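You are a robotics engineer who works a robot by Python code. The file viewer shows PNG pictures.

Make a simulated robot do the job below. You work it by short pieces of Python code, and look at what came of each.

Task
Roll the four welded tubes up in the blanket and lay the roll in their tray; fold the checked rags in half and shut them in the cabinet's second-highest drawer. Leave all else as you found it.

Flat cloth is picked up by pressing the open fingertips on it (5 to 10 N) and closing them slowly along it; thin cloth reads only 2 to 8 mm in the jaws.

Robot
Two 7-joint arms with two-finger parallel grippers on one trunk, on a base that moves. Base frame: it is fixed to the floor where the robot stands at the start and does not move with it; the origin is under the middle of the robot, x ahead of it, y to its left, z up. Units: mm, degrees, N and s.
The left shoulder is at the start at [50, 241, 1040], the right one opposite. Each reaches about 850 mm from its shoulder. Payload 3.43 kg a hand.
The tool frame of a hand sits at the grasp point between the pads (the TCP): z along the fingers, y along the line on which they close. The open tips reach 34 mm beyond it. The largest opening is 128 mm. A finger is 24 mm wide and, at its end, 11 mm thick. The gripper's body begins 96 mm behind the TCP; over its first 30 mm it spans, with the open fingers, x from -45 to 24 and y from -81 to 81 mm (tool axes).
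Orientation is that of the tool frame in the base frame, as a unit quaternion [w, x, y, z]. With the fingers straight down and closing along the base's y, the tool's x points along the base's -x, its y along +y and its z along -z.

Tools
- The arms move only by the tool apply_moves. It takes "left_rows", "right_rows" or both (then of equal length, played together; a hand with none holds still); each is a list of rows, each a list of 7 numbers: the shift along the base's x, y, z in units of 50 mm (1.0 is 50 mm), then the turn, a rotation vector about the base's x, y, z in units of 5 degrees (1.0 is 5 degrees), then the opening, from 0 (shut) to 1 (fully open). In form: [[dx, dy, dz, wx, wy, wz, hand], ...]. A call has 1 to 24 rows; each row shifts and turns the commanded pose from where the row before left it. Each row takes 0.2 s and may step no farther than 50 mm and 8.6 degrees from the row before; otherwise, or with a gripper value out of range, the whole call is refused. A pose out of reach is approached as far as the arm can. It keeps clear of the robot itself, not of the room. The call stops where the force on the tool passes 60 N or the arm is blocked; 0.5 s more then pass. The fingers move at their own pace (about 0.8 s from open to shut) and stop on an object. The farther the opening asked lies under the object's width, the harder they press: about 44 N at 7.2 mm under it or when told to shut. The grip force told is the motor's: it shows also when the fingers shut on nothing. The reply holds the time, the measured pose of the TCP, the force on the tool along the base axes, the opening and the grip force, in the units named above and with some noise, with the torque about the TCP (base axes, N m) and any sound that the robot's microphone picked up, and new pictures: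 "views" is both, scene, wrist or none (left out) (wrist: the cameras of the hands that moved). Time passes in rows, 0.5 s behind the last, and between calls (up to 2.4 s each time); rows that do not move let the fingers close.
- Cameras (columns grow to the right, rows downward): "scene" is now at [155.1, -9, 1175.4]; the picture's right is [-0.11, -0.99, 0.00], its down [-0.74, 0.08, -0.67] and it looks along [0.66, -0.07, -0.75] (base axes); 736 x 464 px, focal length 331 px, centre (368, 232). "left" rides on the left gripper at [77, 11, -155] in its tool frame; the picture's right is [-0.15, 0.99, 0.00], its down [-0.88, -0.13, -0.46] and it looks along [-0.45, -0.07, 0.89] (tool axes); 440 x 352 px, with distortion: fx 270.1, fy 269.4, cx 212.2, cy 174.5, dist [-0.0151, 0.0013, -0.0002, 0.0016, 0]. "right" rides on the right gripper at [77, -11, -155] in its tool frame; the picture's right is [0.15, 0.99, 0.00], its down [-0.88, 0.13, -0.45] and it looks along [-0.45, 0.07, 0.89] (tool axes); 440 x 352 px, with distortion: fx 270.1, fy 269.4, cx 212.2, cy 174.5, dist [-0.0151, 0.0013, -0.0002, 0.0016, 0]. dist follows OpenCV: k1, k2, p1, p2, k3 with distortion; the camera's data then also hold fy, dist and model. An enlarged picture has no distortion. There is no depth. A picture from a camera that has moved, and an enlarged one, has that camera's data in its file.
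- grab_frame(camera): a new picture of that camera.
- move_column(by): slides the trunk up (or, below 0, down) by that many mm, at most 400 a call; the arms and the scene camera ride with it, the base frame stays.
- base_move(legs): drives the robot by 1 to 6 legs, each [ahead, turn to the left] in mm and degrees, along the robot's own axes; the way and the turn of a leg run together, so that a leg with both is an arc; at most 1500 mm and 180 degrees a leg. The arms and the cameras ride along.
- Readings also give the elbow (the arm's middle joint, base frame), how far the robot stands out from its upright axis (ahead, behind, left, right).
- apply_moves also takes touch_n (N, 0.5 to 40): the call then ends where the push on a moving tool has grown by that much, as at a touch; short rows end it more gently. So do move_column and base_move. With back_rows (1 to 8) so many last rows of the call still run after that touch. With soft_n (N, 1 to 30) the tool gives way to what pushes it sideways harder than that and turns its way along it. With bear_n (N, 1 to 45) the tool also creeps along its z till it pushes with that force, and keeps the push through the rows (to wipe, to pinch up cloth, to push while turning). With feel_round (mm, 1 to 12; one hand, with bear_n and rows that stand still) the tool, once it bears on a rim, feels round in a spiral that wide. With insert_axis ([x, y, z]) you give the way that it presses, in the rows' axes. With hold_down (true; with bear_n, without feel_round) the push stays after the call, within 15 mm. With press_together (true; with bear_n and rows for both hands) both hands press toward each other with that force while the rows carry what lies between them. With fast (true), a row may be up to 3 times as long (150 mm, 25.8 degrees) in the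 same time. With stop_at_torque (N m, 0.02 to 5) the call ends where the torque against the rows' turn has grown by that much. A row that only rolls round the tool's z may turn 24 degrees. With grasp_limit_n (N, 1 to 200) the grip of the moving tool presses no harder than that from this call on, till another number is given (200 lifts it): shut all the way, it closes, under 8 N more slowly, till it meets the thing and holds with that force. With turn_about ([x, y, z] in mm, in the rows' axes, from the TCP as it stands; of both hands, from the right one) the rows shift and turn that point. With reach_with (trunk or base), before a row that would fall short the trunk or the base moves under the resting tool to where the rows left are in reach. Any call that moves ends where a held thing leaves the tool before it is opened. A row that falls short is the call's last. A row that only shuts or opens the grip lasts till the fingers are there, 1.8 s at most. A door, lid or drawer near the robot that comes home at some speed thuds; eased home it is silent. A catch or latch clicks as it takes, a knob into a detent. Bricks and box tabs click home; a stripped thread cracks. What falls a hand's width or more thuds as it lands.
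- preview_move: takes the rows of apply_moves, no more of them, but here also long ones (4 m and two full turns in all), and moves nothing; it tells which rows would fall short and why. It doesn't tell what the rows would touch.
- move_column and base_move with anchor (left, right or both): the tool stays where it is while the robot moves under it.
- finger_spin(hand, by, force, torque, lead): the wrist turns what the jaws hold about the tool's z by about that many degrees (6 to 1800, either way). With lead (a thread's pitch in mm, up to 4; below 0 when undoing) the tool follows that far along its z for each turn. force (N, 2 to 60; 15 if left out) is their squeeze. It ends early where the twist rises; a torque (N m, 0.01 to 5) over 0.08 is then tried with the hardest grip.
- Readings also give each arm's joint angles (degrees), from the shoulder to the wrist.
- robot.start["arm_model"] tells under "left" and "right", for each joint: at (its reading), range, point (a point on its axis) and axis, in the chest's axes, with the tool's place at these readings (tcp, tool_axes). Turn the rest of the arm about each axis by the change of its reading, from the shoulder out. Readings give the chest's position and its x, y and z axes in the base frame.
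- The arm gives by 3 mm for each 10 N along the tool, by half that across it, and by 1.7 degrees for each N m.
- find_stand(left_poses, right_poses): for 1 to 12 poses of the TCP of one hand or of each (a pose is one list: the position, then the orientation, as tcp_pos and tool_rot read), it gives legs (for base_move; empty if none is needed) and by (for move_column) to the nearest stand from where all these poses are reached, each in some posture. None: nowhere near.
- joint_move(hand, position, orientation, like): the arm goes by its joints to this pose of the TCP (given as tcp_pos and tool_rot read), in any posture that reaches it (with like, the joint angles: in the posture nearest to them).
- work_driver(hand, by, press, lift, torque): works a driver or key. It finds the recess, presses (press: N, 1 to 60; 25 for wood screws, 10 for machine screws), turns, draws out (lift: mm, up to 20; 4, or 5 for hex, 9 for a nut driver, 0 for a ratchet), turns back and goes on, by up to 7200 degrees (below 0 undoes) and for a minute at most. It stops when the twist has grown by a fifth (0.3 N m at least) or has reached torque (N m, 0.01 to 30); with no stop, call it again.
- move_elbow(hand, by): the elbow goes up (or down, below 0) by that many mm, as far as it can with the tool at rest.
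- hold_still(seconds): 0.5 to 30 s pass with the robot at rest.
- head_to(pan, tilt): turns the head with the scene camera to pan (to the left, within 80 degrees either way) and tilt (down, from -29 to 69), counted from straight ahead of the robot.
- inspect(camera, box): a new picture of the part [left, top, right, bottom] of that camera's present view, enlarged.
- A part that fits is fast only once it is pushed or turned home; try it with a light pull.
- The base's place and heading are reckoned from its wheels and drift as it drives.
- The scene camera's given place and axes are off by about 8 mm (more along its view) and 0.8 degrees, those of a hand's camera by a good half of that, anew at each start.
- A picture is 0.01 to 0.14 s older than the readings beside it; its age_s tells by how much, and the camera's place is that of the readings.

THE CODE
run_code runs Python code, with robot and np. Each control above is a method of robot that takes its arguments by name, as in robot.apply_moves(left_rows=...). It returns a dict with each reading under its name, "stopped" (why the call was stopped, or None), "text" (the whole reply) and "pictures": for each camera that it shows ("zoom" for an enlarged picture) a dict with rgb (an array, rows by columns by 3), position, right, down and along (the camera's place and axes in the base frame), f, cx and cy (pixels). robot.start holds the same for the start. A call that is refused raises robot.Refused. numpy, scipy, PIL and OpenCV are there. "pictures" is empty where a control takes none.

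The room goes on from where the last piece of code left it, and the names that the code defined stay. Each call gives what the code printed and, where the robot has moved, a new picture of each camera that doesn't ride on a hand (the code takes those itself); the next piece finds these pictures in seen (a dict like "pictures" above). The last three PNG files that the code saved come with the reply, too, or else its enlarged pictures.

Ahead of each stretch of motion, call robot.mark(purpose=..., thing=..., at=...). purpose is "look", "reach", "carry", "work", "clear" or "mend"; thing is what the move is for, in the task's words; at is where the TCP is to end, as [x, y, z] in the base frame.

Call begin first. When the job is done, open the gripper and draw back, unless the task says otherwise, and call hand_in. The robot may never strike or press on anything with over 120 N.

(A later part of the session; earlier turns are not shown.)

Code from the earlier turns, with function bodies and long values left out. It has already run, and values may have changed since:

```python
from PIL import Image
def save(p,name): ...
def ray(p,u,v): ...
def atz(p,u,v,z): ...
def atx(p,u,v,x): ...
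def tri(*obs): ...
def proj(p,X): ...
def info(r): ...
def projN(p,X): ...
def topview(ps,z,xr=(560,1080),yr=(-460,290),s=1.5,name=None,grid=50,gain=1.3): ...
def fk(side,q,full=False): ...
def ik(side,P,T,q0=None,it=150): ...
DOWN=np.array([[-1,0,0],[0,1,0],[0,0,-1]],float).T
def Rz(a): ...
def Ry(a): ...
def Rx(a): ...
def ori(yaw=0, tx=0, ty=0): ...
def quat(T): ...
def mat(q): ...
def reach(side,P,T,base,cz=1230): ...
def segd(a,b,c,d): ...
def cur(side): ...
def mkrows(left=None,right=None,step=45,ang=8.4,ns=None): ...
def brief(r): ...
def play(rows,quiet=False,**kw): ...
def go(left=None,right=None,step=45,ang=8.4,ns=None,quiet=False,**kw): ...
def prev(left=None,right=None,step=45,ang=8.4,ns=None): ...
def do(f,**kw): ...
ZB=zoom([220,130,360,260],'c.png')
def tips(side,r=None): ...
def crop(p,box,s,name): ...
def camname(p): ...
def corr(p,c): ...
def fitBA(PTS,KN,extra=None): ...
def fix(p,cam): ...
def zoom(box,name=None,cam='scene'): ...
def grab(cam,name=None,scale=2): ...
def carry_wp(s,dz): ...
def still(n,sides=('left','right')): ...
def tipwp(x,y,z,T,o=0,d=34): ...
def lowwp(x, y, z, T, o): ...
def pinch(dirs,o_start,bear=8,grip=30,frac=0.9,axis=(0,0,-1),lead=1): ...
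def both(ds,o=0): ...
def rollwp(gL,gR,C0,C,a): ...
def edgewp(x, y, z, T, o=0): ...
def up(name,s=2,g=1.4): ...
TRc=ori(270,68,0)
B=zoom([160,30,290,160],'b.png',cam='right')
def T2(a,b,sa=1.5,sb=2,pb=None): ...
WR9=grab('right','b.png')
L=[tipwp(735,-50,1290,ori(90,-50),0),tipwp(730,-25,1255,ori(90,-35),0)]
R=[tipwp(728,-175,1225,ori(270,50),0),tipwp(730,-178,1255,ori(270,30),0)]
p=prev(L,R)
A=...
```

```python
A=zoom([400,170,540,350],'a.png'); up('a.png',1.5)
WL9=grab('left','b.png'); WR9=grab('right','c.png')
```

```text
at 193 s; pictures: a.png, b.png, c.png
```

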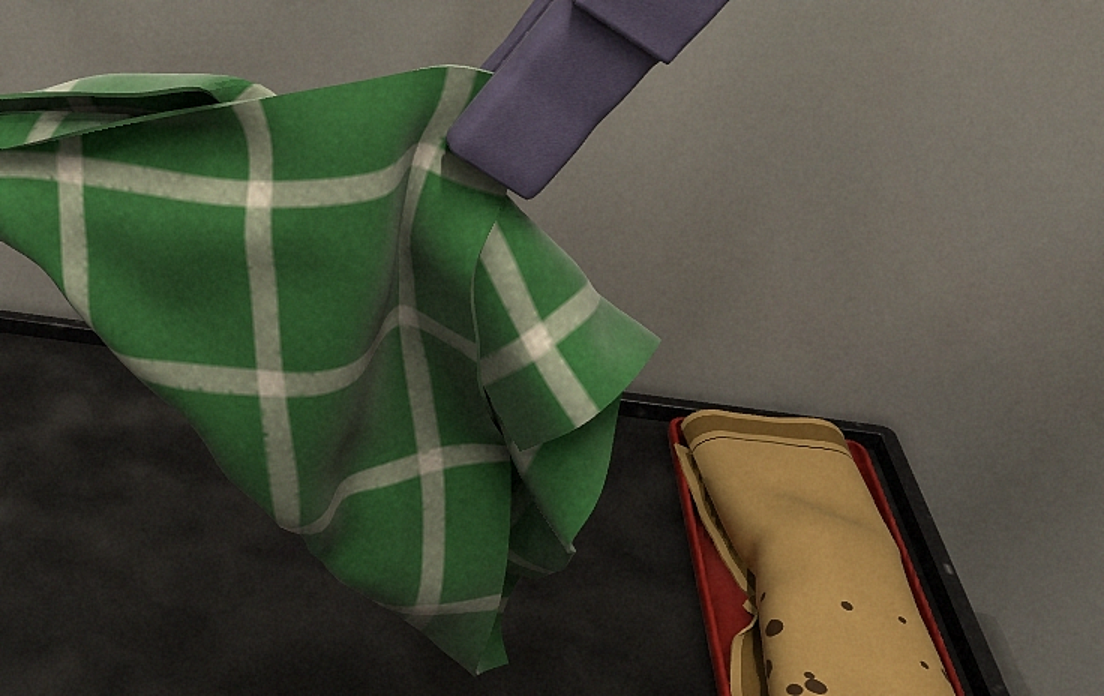

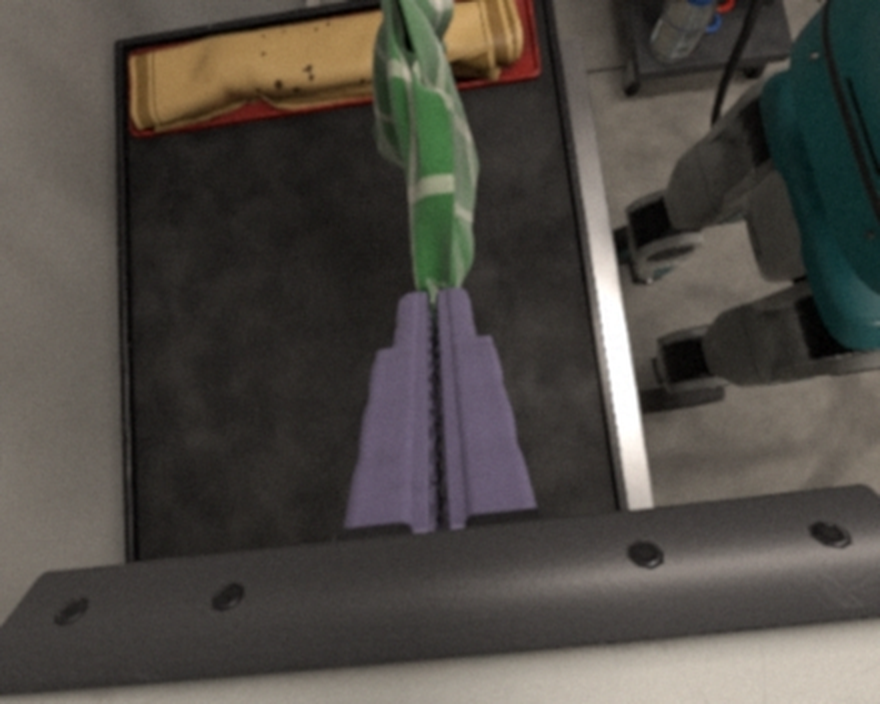

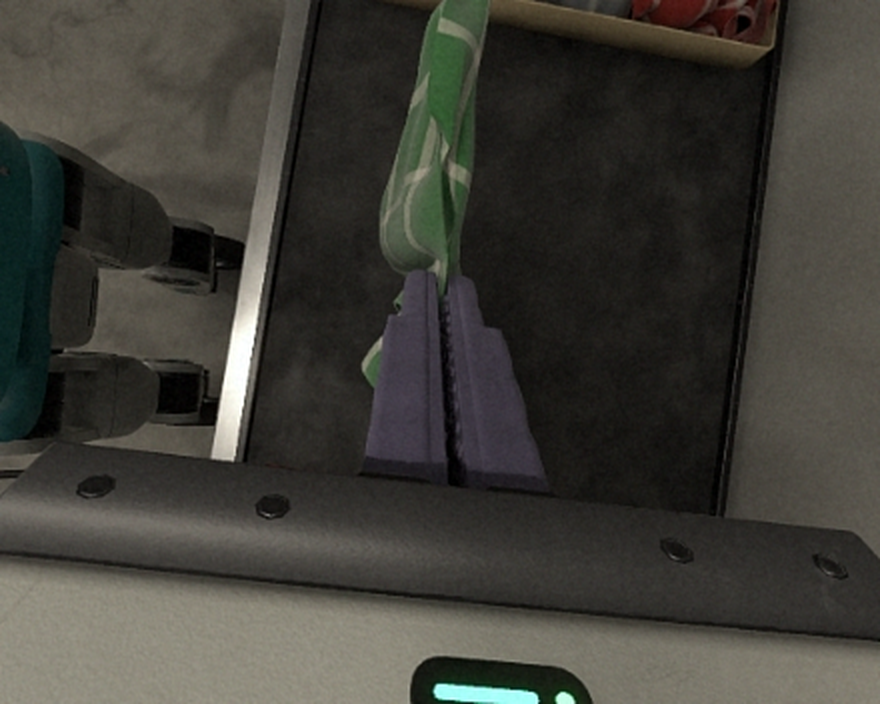

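```python
robot.mark(purpose="mend",thing="checked rags",at=[730,6,1263])
TLh=ori(90,-35); TRh=ori(270,30)
r=go([tipwp(730,-25,1235,TLh,0)],[tipwp(730,-178,1235,TRh,0)],ns=[4],grasp_limit_n=5)
for k in (1,2,3):
    r=go([tipwp(730,-25+4*k,1235,TLh,0)],[tipwp(730,-178-4*k,1235,TRh,0)],ns=[2],quiet=True)
    print(k,r['stopped'],r['left_force'],r['right_force'],r['left_opening'],r['right_opening'],r['left_grasp_force'],r['right_grasp_force'])
    if r['stopped']: break
A=zoom([250,170,510,340],'a.png'); up('a.png',1.5)
```

```text
t=194.0 stop=None
 L P=[730.1, -4.5, 1262.7] z=[ 0.   -0.57 -0.82] x=[ 0.   -0.82  0.57] F=[-0.4, -2.2, 2.8] open=2.9 grip=6.6 q=[119, 44, -93, 80, -43, 88, -48]
 R P=[730.9, -196.0, 1264.7] z=[ 0.01  0.5  -0.86] x=[0.   0.86 0.5 ] F=[-1.8, 3.0, 0.9] open=2.7 grip=6.0 q=[113, 31, -80, 84, -57, 86, -25]
 base [259.2, -174.3, 3.1] chest z 1231
 >> left joints allow a turn about the tool's z of: [130.0, -240.0]
 >> right joints allow a turn about the tool's z of: [230.0, -150.0]
 >> stops so far: 1
1 None [0.0, -4.3, 1.8] [-1.6, 6.0, 0.9] 2.9 2.6 6.7 6.2
2 None [-0.4, -2.5, 1.5] [-2.6, 5.4, -0.7] 2.2 2.6 4.4 5.5
3 None [-1.0, -3.3, 0.9] [-1.6, 4.9, -0.9] 2.2 2.6 4.2 5.8
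at 198 s; pictures: scene, a.png
```

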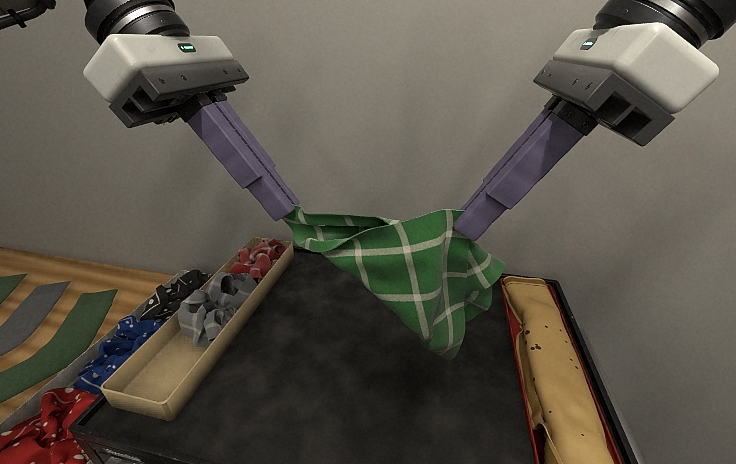

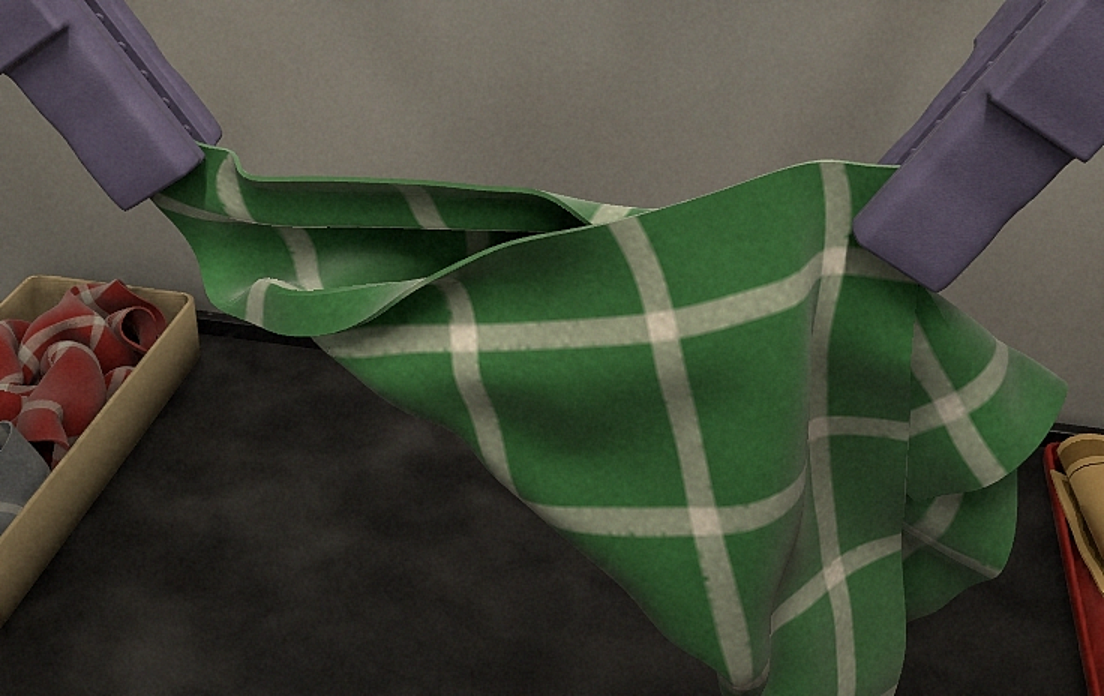

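```python
r=play(still(2,['left']),grasp_limit_n=30)
for k in (1,2,3):
    r=go([tipwp(730,-13+5*k,1235,TLh,0)],[tipwp(730,-190-5*k,1235,TRh,0)],ns=[2],quiet=True)
    print(k,r['stopped'],r['left_force'],r['right_force'],r['left_opening'],r['right_opening'],r['left_grasp_force'],r['right_grasp_force'])
    if r['stopped'] or r['right_force'][1]<2.5: break
A=zoom([240,170,520,360],'a.png'); up('a.png',1.5)
```

```text
t=199.0 stop=None
 L P=[729.6, 6.2, 1263.3] z=[-0.   -0.57 -0.82] x=[-0.   -0.82  0.57] F=[-2.3, -3.9, 1.1] open=1.9 grip=24.9 q=[119, 45, -92, 80, -43, 89, -50]
 R P=[730.1, -206.4, 1264.5] z=[-0.    0.5  -0.87] x=[0.   0.87 0.5 ] F=[-1.6, 5.1, -0.3] open=2.6 grip=5.1 q=[113, 33, -80, 84, -56, 87, -26]
 base [259.2, -174.3, 3.1] chest z 1231
 >> left joints allow a turn about the tool's z of: [130.0, -240.0]
 >> stops so far: 1
1 None [-3.3, -0.6, 1.2] [-1.6, 2.3, 0.0] 1.9 2.0 25.2 3.7
at 201 s; pictures: scene, a.png
```

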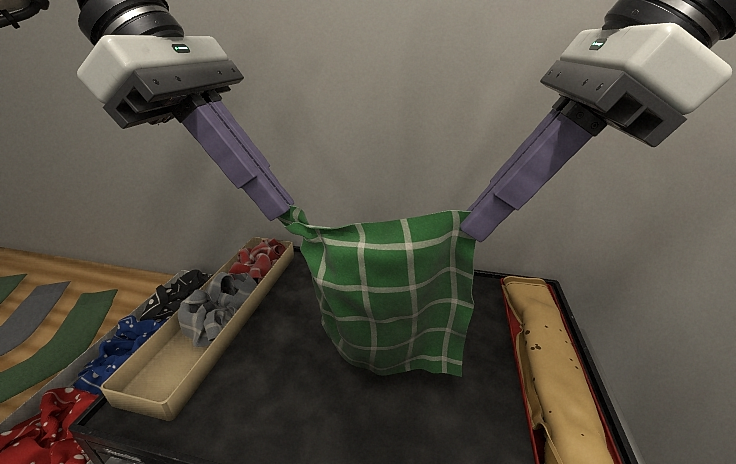

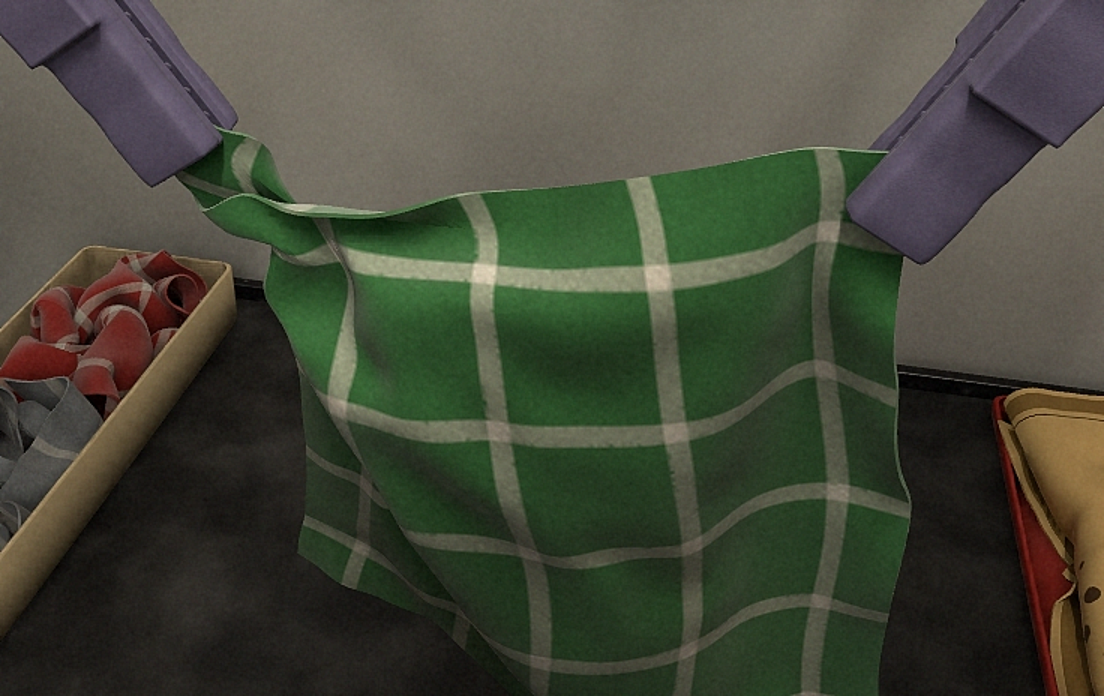

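```python
robot.mark(purpose="work",thing="checked rags",at=[730,15,1270])
L=[tipwp(730,-6,1235,ori(150,-32),0),tipwp(730,-2,1235,ori(210,-28),0),tipwp(730,4,1235,ori(270,-25),0)]
R=[tipwp(730,-197,1235,ori(270,27),0),tipwp(730,-201,1235,ori(270,23),0),tipwp(730,-206,1235,ori(270,20),0)]
p=prev(L,R)
if 'every row is in reach' in p['text']:
    r=go(L,R,grasp_limit_n=30)
    A=zoom([230,180,530,400],'a.png'); up('a.png',1.5)
```

```text
24 rows: every row is in reach
t=206.3 stop=None
 L P=[730.2, 18.2, 1265.8] z=[ 0.   -0.41 -0.91] x=[ 0.    0.91 -0.41] F=[-1.2, 1.0, 0.8] open=1.9 grip=25.0 q=[140, 35, -123, 77, -31, 86, 120]
 R P=[730.0, -217.5, 1267.3] z=[-0.    0.34 -0.94] x=[0.   0.94 0.34] F=[-1.1, 0.7, -0.2] open=1.9 grip=25.2 q=[118, 28, -84, 79, -57, 94, -26]
 base [259.2, -174.3, 3.1] chest z 1231
 >> left joints allow a turn about the tool's z of: [310.0, -60.0]
 >> right joints allow a turn about the tool's z of: [230.0, -150.0]
 >> stops so far: 1
at 207 s; pictures: scene, a.png
```

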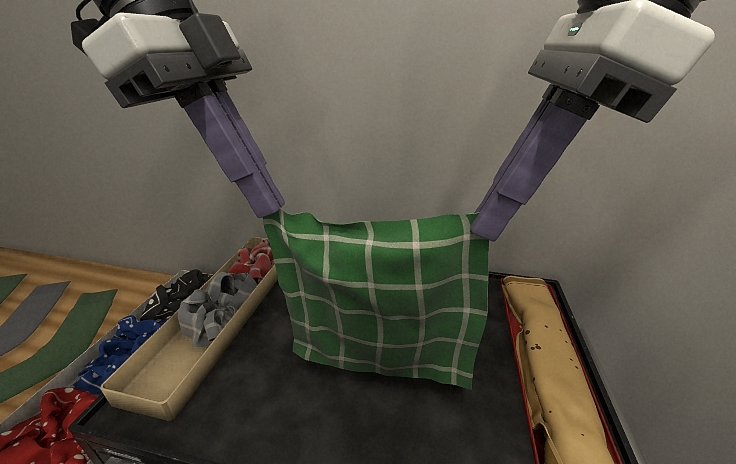

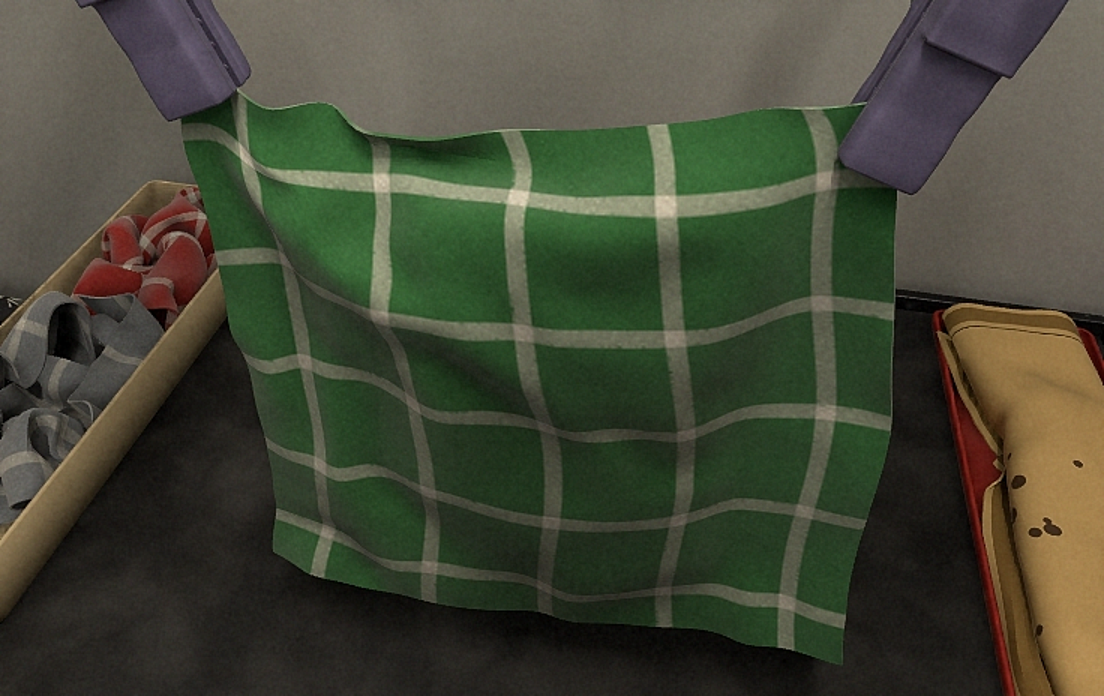

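```python
def ori2(yaw,tx,ty): return Ry(-ty)@Rx(tx)@Rz(yaw)@DOWN
HP=np.array([[x,y,z] for x in(-45,24) for y in(-81,81) for z in(-96,-126)]+[[-92,y,z] for y in(-25,25) for z in(-105,-175)]+[[108,y,z] for y in(-38,38) for z in(-130,-185)])
def lowest(wp):
    P,T,o=wp; tp=np.array([[x,y*(o/2+11),34] for x in(-11,11) for y in(-1,1)])
    return round(float((P+tp@T.T)[:,2].min()),1),round(float((P+HP@T.T)[:,2].min()),1)
A=zoom([230,180,530,400]); WL9=grab('left','b.png'); WR9=grab('right','c.png')
for n,(u,v) in dict(BL=(272,551),BR=(843,664),s1=(240,95),s2=(381,138),s3=(513,130),s4=(658,124),s5=(818,110),r1=(893,180),r2=(893,309),r3=(890,420),r4=(866,524),r5=(845,621)).items(): print(n,atx(A,u/1.5,v/1.5,730).round(0))
for ty in (40,45,50): print(ty,lowest(tipwp(890,10,975,ori2(270,-20,ty),0)),lowest(tipwp(890,-210,975,ori2(270,15,ty),0)))
```

```text
BL [ 730.    9. 1014.]
BR [ 730. -234. 1006.]
s1 [ 730.   -6. 1237.]
s2 [ 730.  -53. 1227.]
s3 [ 730.  -97. 1235.]
s4 [ 730. -141. 1242.]
s5 [ 730. -187. 1251.]
r1 [ 730. -212. 1231.]
r2 [ 730. -220. 1184.]
r3 [ 730. -228. 1138.]
r4 [ 730. -229. 1087.]
r5 [ 730. -230. 1032.]
40 (965.0, 1010.2) (965.7, 1010.2)
45 (964.6, 998.3) (965.2, 998.3)
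50 (964.2, 986.2) (964.7, 986.2)
at 207 s; pictures: b.png, c.png
```

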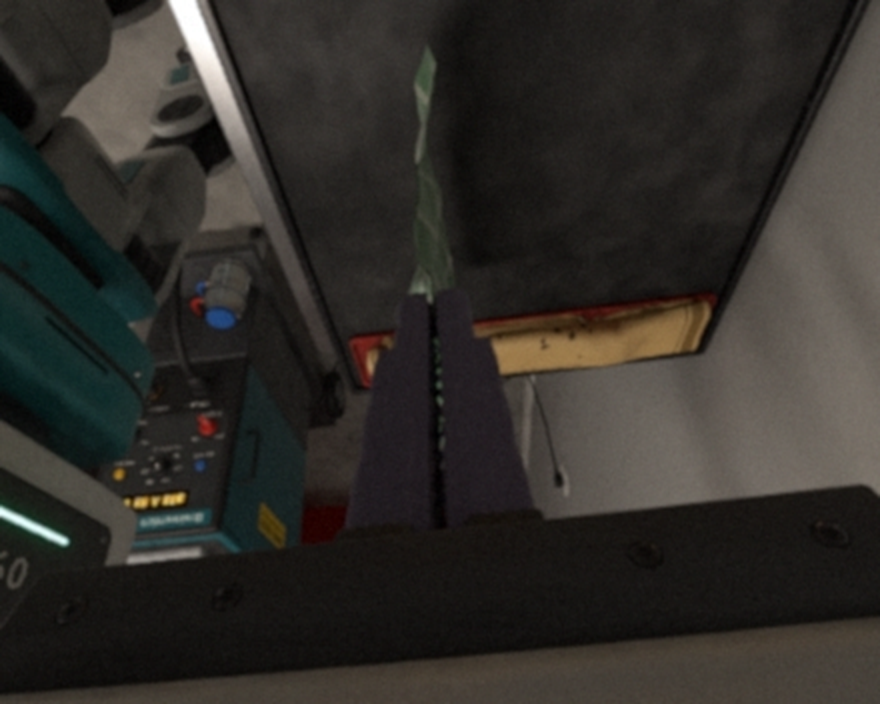

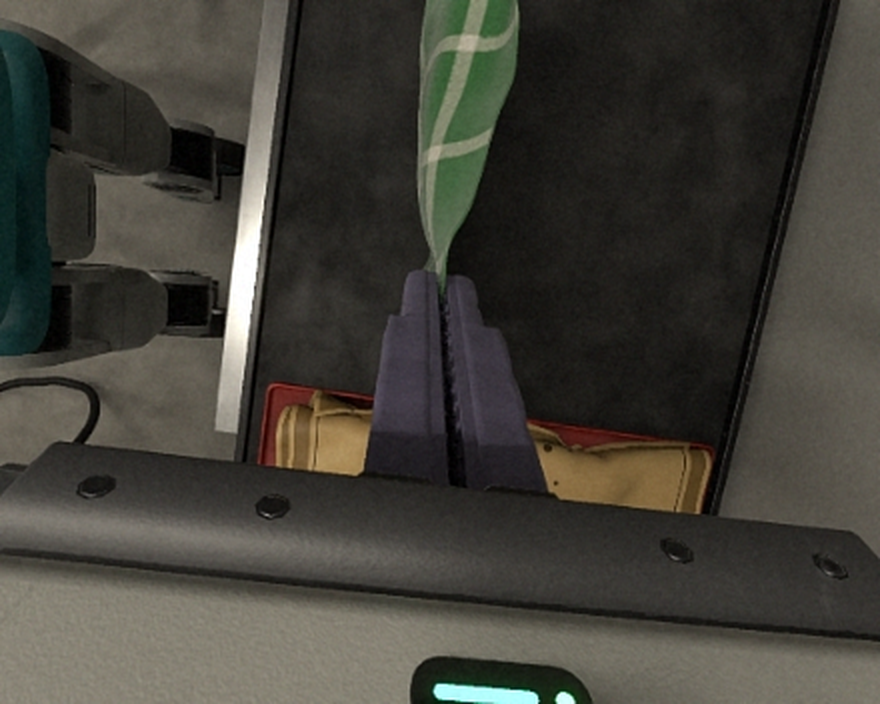

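```python
def foldwps(path,yl,yr,yawL=270,yawR=270,txl=-21,txr=16):
    return [tipwp(x,yl,z,ori2(yawL,txl,t),0) for x,z,t in path],[tipwp(x,yr,z,ori2(yawR,txr,t),0) for x,z,t in path]
path1=[(845,1215,18),(866,1194,24),(897,1172,28),(932,1139,32),(966,1104,35),(992,1075,38)]
path2=[(985,1060,40),(957,1050,42),(930,1030,44),(910,1004,46),(900,980,48)]
L,R=foldwps(path1+path2,13,-212)
p=prev(L,R,step=30)
if 'every row is in reach' in p['text']:
    L,R=foldwps(path1,13,-212)
    robot.mark(purpose="work",thing="checked rags",at=[float(x) for x in L[-1][0]])
    r=go(L,R,step=[30,16,16,18,18,18])
    r=do(robot.head_to,pan=4,tilt=42)
    WL9=grab('left','b.png'); WR9=grab('right','c.png')
```

```text
21 rows: every row is in reach
t=211.0 stop=None
 L P=[971.4, 25.0, 1099.4] z=[ 0.57 -0.36 -0.74] x=[ 0.22  0.93 -0.28] F=[-1.4, 0.4, 1.2] open=1.9 grip=25.5 q=[111, 27, -124, 62, -51, 36, 100]
 R P=[971.0, -221.7, 1100.3] z=[ 0.59  0.27 -0.76] x=[-0.17  0.96  0.22] F=[-0.9, -0.2, 0.4] open=1.9 grip=25.4 q=[99, 23, -98, 69, -99, 52, -39]
 base [259.2, -174.3, 3.1] chest z 1231
 >> left joints allow a turn about the tool's z of: [280.0, -90.0]
 >> right joints allow a turn about the tool's z of: [220.0, -130.0]
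 >> stops so far: 1
t=212.2 stop=None
 L P=[971.9, 25.6, 1099.6] z=[ 0.57 -0.36 -0.74] x=[ 0.22  0.93 -0.28] F=[-1.8, 1.1, 0.4] open=1.9 grip=25.5 q=[111, 27, -124, 62, -51, 37, 100]
 R P=[971.3, -221.4, 1099.9] z=[ 0.59  0.28 -0.76] x=[-0.17  0.96  0.22] F=[-1.0, 0.3, -0.1] open=1.9 grip=25.8 q=[99, 23, -98, 69, -99, 52, -39]
 base [259.2, -174.3, 3.1] chest z 1231
 >> stops so far: 1
at 212 s; pictures: scene, b.png, c.png
```

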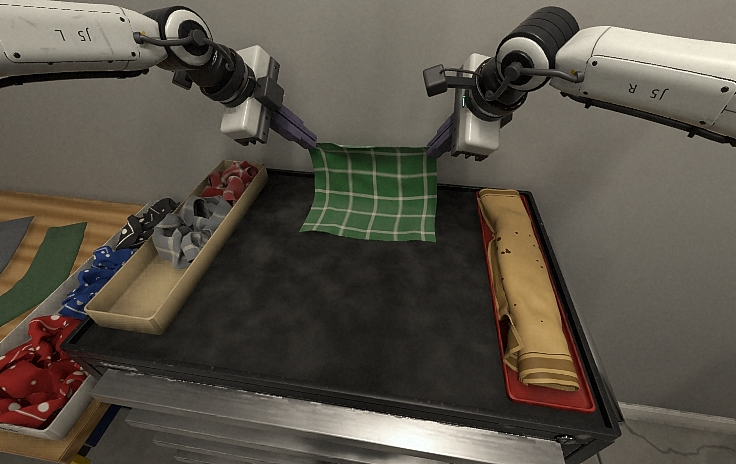

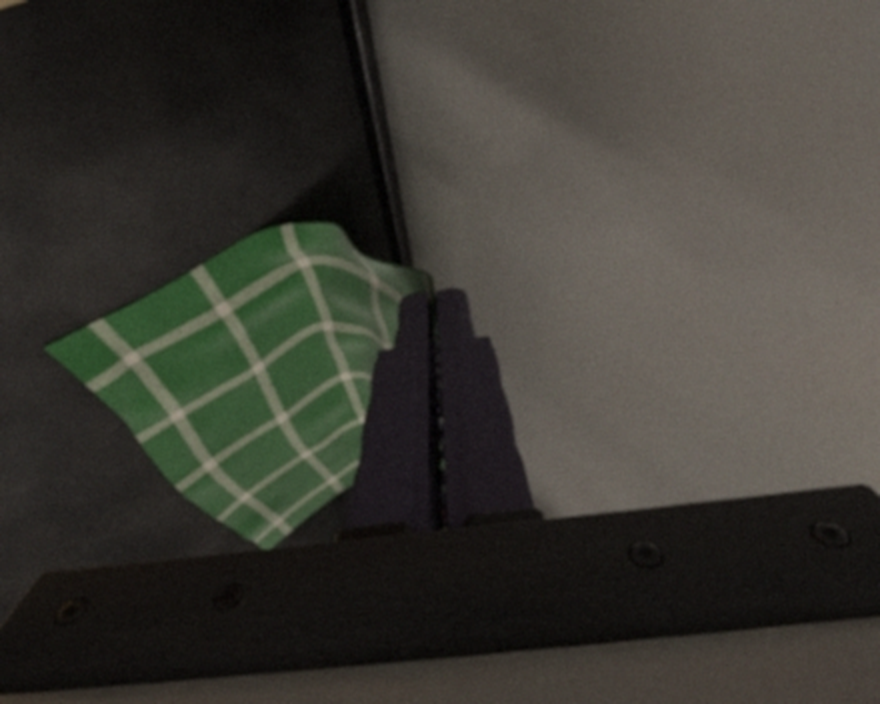

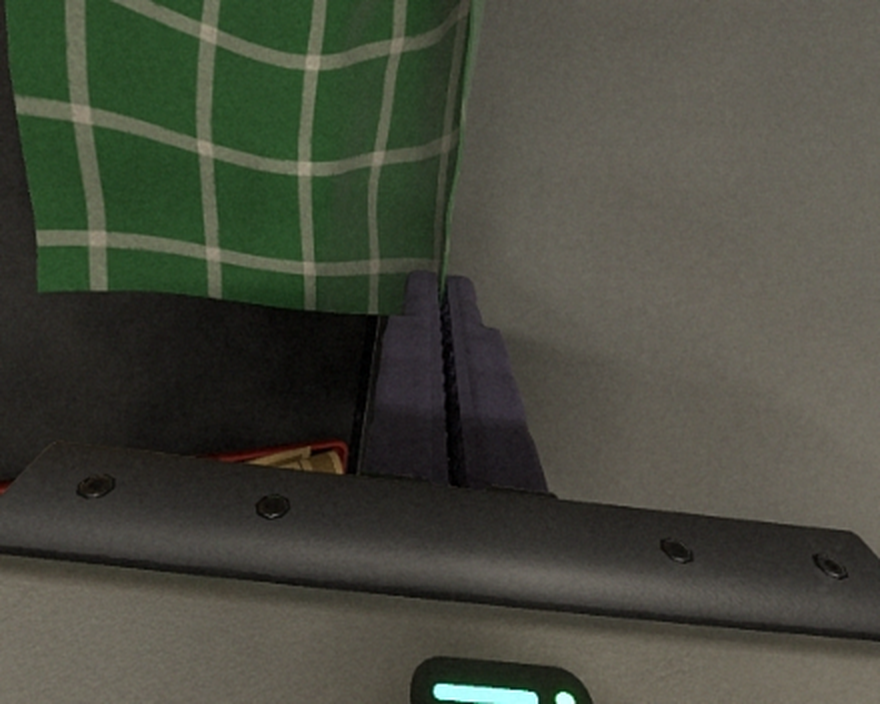

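```python
S9=grab('scene')
print(tri((S9,301,231),(WL9,44/2,349/2)),tri((S9,436,242),(WR9,38/2,293/2)))
print(atz(WL9,44/2,349/2,960),atz(WR9,38/2,293/2,960),atz(WL9,269/2,551/2,960))
```

```text
(array([867.784,  12.972, 960.868]), [0.7, 0.7]) (array([ 875.574, -232.812,  957.83 ]), [1.0, 1.0])
[867.227  13.114 960.   ] [ 875.382 -233.438  960.   ] [ 876.783 -234.372  960.   ]
at 212 s; pictures: none, as the robot has not moved
```

```python
def foldback(cl,cr,dl,dr,start,tyf=44,yawL=270,yawR=270,txl=-21,txr=16,zt=975):
    # cl, cr: final tip xy
    L=[];R=[]
    prof=[(0.93,85,0.15),(0.66,76,0.35),(0.38,56,0.6),(0.14,30,0.8),(0.03,10,0.95),(0,0,1)]
    for f,dz,k in prof:
        for out,c,s,yaw,tx in ((L,cl,start[0],yawL,txl),(R,cr,start[1],yawR,txr)):
            xy=np.array(c)+f*(np.array(s[:2])-np.array(c)); out.append(tipwp(xy[0],xy[1],zt+dz,ori2(yaw,tx,start[2]+k*(tyf-start[2])),0))
    return L,R
L,R=foldback((881,7),(896,-219),0,0,((992,13),(992,-212),38))
P,T,_=L[-1]; print((P+HP@T.T)[-4:].round(0),lowest(L[-1]),lowest(R[-1]))
p=prev(L,R,step=20)
if 'every row is in reach' in p['text']:
    robot.mark(purpose="work",thing="checked rags",at=[float(x) for x in L[-1][0]])
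    r=go(L,R,step=20)
    WL9=grab('left','b.png'); WR9=grab('right','c.png'); A=zoom([270,150,470,270],'a.png')
```

```text
[[ 774.  167. 1031.]
 [ 739.  186. 1068.]
 [ 829.  167. 1084.]
 [ 793.  186. 1121.]] (964.5, 999.8) (965.2, 999.7)
10 rows: every row is in reach
t=214.7 stop=None
 L P=[858.6, 19.2, 997.9] z=[ 0.65 -0.36 -0.67] x=[ 0.25  0.93 -0.26] F=[0.9, -0.4, 0.8] open=1.9 grip=25.1 q=[103, 47, -122, 102, -121, 24, 157]
 R P=[873.9, -228.4, 999.2] z=[ 0.66  0.27 -0.7 ] x=[-0.2   0.96  0.19] F=[-1.3, 0.5, -0.4] open=1.9 grip=25.4 q=[93, 34, -106, 102, -134, 49, -4]
 base [259.2, -174.3, 3.1] chest z 1231
 >> left joints allow a turn about the tool's z of: [360.0, -30.0]
 >> right joints allow a turn about the tool's z of: [230.0, -200.0]
 >> stops so far: 1
at 215 s; pictures: scene, b.png, c.png, a.png
```

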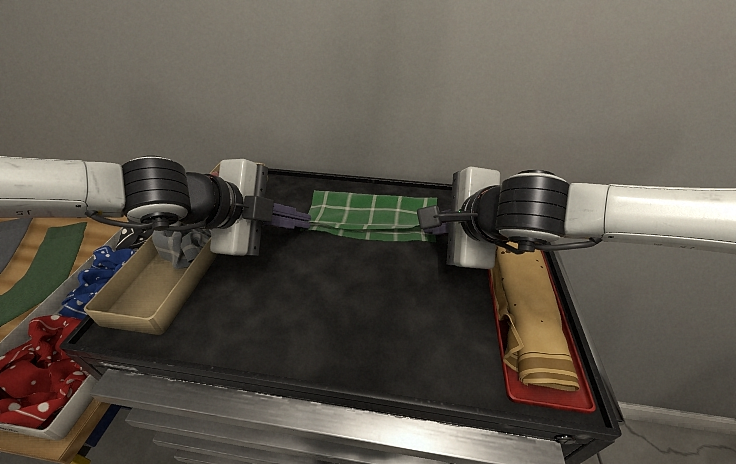

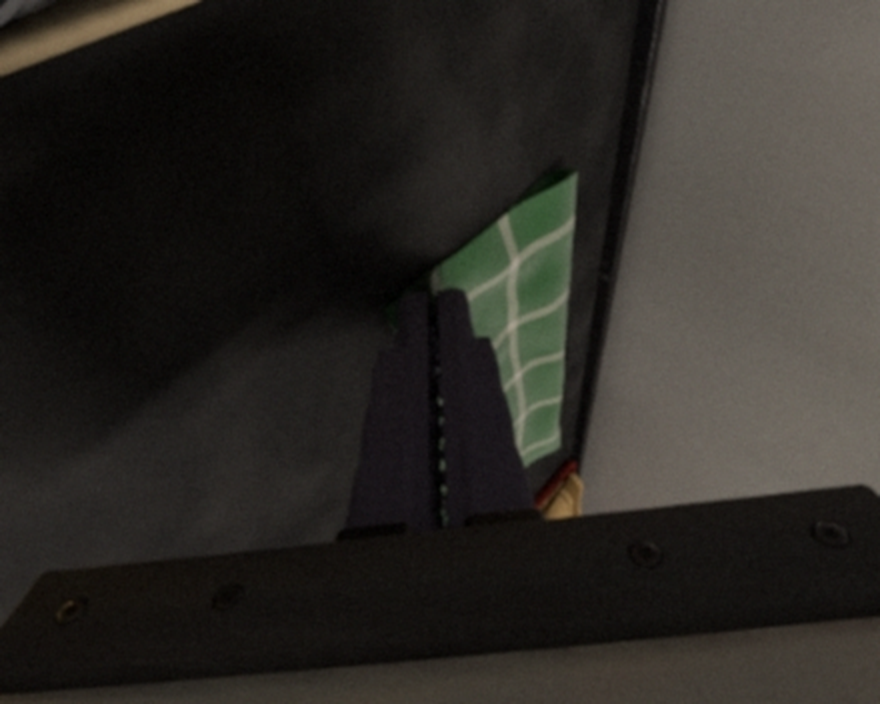

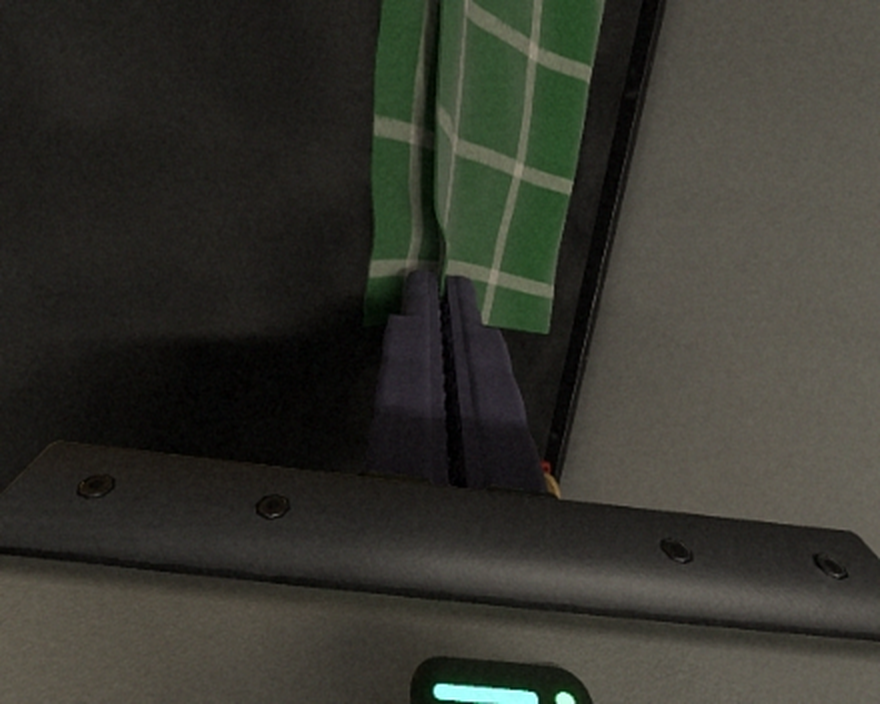

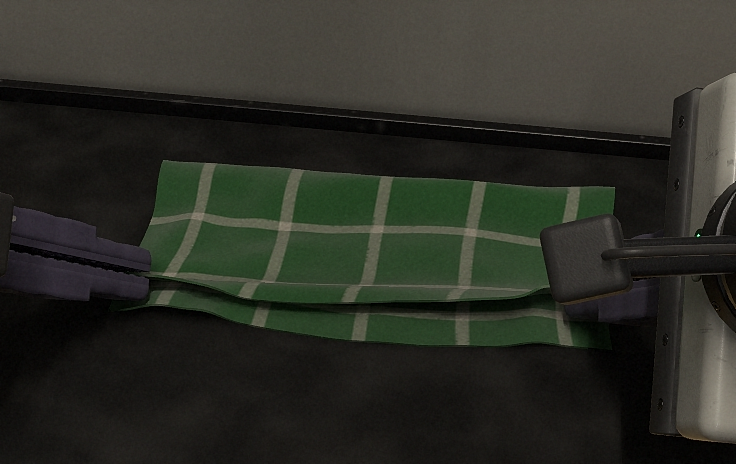

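```python
def release_fold(o=11):
    PL,TL,_=cur('left'); PR,TR,_=cur('right')
    L=[(PL+[0,0,3],TL,o),(PL+[-16,4,7],TL,o),(PL+[-40,10,25],TL,o),(PL+[-70,20,80],TL,30)]
    R=[(PR+[0,0,3],TR,o),(PR+[-18,-3,7],TR,o),(PR+[-44,-8,25],TR,o),(PR+[-70,-25,80],TR,30)]
    robot.mark(purpose="clear",thing="checked rags",at=[float(x) for x in L[-1][0]])
    return go(L,R,step=[10,8,15,35],ns=[3,0,0,0])
r=release_fold()
WR9=grab('right','c.png'); A=zoom([270,150,470,270],'a.png'); topview([A],962,xr=(830,1050),yr=(-270,50),s=3,name='b.png',grid=25)
```

```text
t=217.9 stop=None
 L P=[788.3, 39.7, 1077.3] z=[ 0.65 -0.36 -0.67] x=[ 0.25  0.93 -0.26] F=[1.1, -0.8, 0.4] open=29.8 grip=0.1 q=[109, 63, -112, 119, -111, 38, 147]
 R P=[803.4, -253.2, 1078.7] z=[ 0.67  0.28 -0.69] x=[-0.19  0.96  0.19] F=[1.6, -0.2, -0.4] open=30.3 grip=0.1 q=[102, 44, -102, 121, -127, 60, -4]
 base [259.2, -174.3, 3.1] chest z 1232
 >> left joints allow a turn about the tool's z of: [330.0, -30.0]
 >> right joints allow a turn about the tool's z of: [230.0, -200.0]
 >> stops so far: 1
at 218 s; pictures: scene, c.png, a.png, b.png
```

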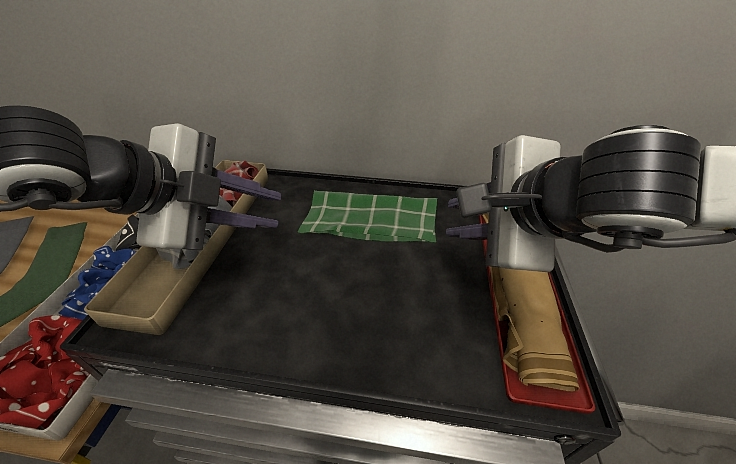

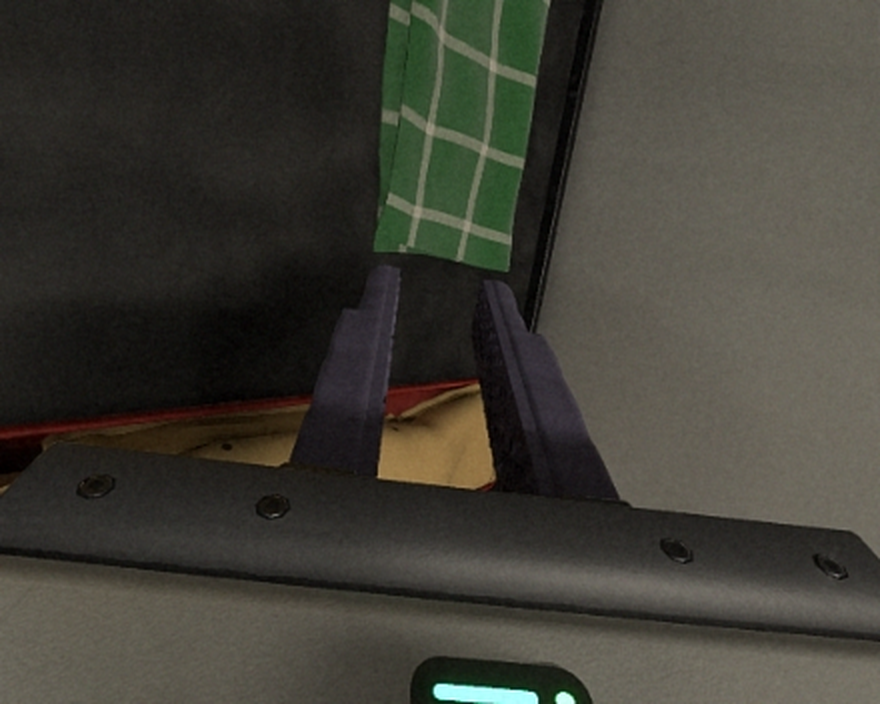

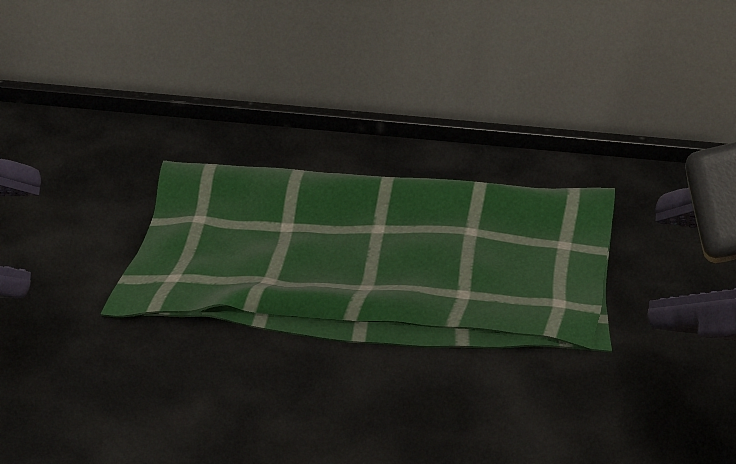

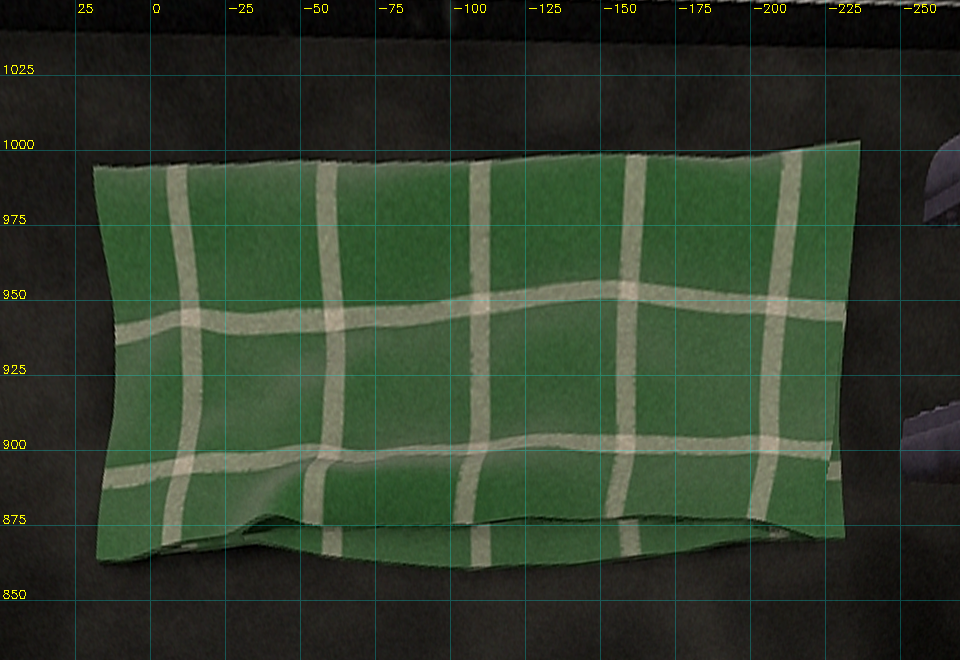

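```python
TRc=ori(270,68,0)
L=[([780,120,1150],ori2(230,-10,28),40),([805,190,1150],ori(180,0,20),40)]
R=[([770,-300,1170],ori2(270,40,22),38),tipwp(728,-290,1232,TRc,38)]
p=prev(L,R)
if 'every row is in reach' in p['text']:
    robot.mark(purpose="reach",thing="checked rags",at=[805,190,1150])
    r=go(L,R)
    WL9=grab('left','c.png')
    A=zoom([140,170,260,280],'a.png'); B=zoom([160,105,300,230],'b.png',cam='left'); up('a.png',1.5); up('b.png',2,1.2)
```

```text
12 rows: every row is in reach
t=220.9 stop=None
 L P=[805.3, 190.4, 1150.1] z=[ 0.34  0.   -0.94] x=[0.94 0.   0.34] F=[-0.1, -1.2, 0.3] open=40.8 grip=0.0 q=[122, 54, -110, 88, -81, 79, 29]
 R P=[727.5, -322.4, 1245.9] z=[-0.    0.93 -0.38] x=[-0.    0.38  0.93] F=[-2.4, -0.2, 1.5] open=38.2 grip=0.2 q=[98, 67, -81, 97, -27, 66, -60]
 base [259.2, -174.3, 3.1] chest z 1231
 >> left joints allow a turn about the tool's z of: [200.0, -140.0]
 >> right joints allow a turn about the tool's z of: [260.0, -120.0]
 >> stops so far: 1
at 221 s; pictures: scene, c.png, a.png, b.png
```

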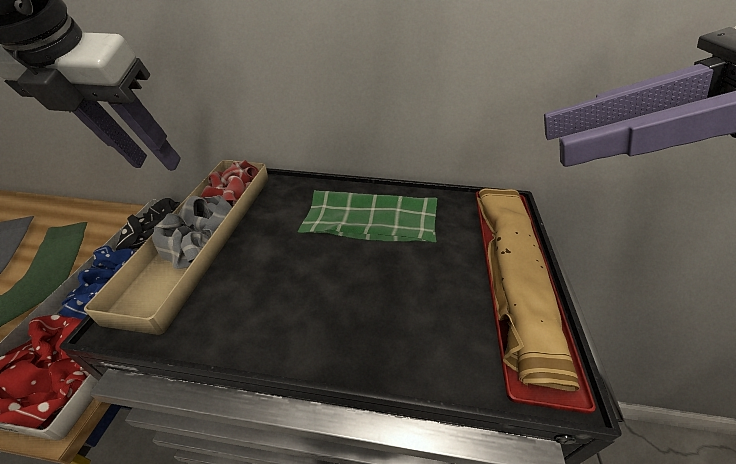

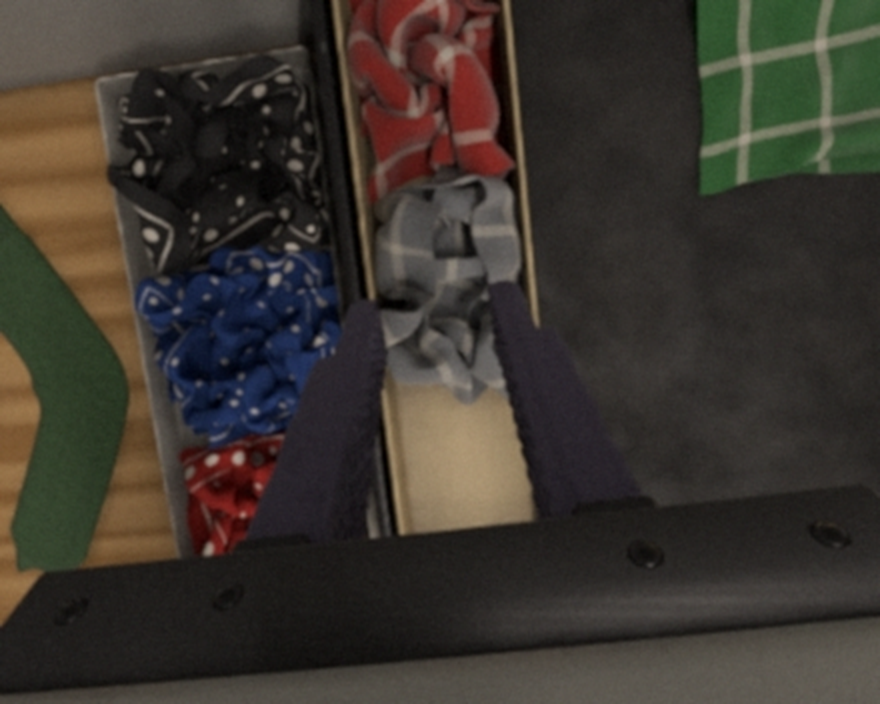

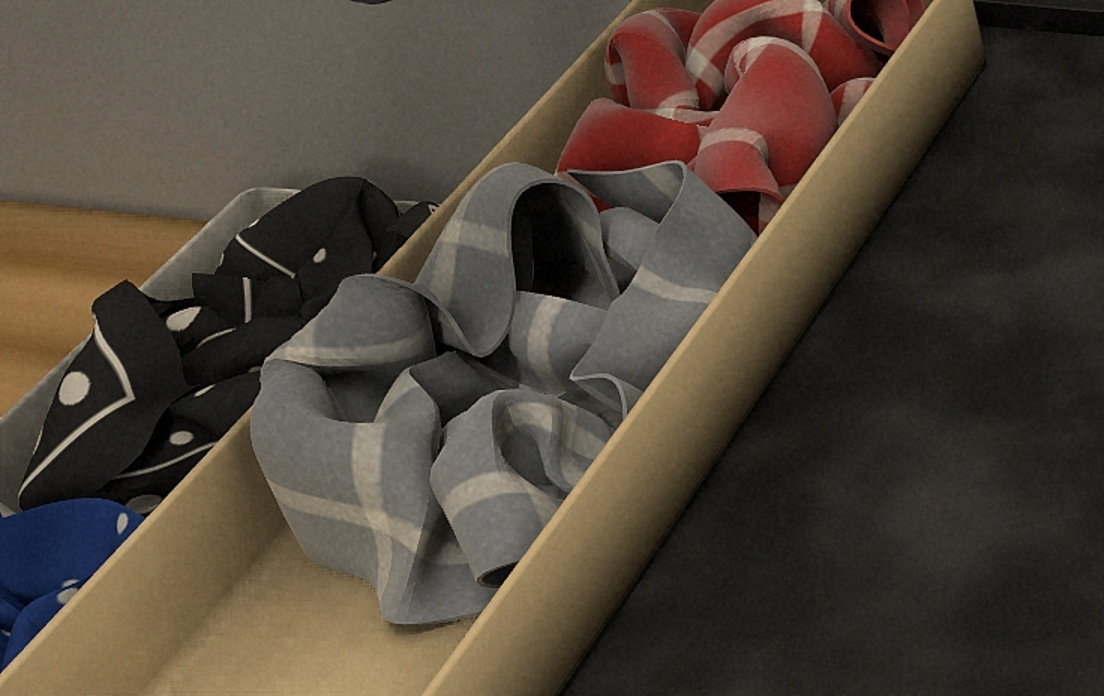

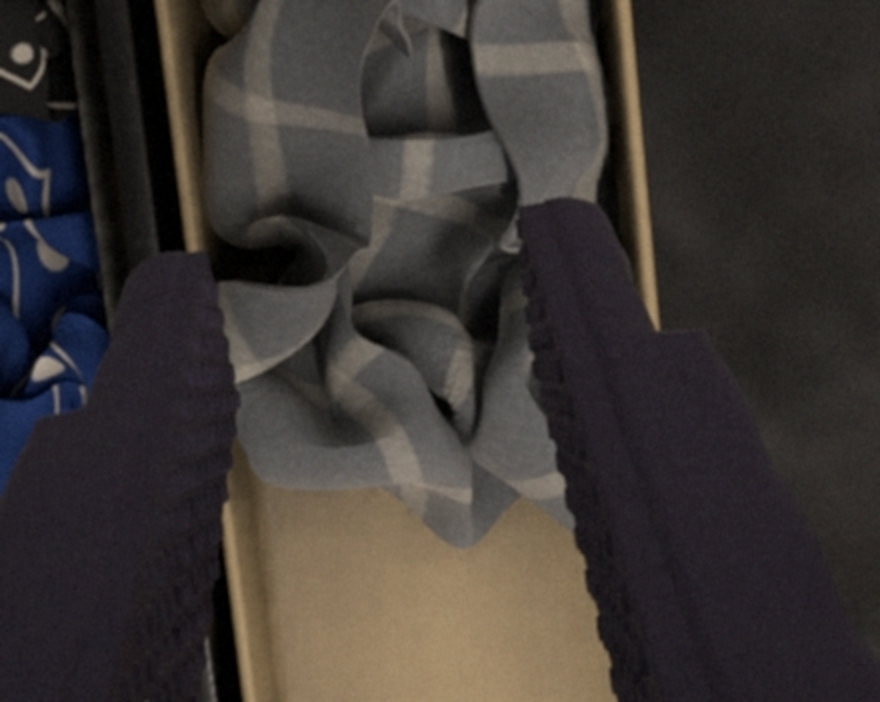

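```python
A=zoom([180,185,240,240],'a.png'); B=zoom([180,70,270,150],'b.png',cam='left'); up('a.png',1.5); up('b.png',2.2,1.3)
im=Image.fromarray(np.asarray(ZB['rgb']).astype(np.uint8)).crop((220,100,440,280)); im.save('c.png'); up('c.png',4)
```

```text
at 221 s; pictures: a.png, b.png, c.png
```

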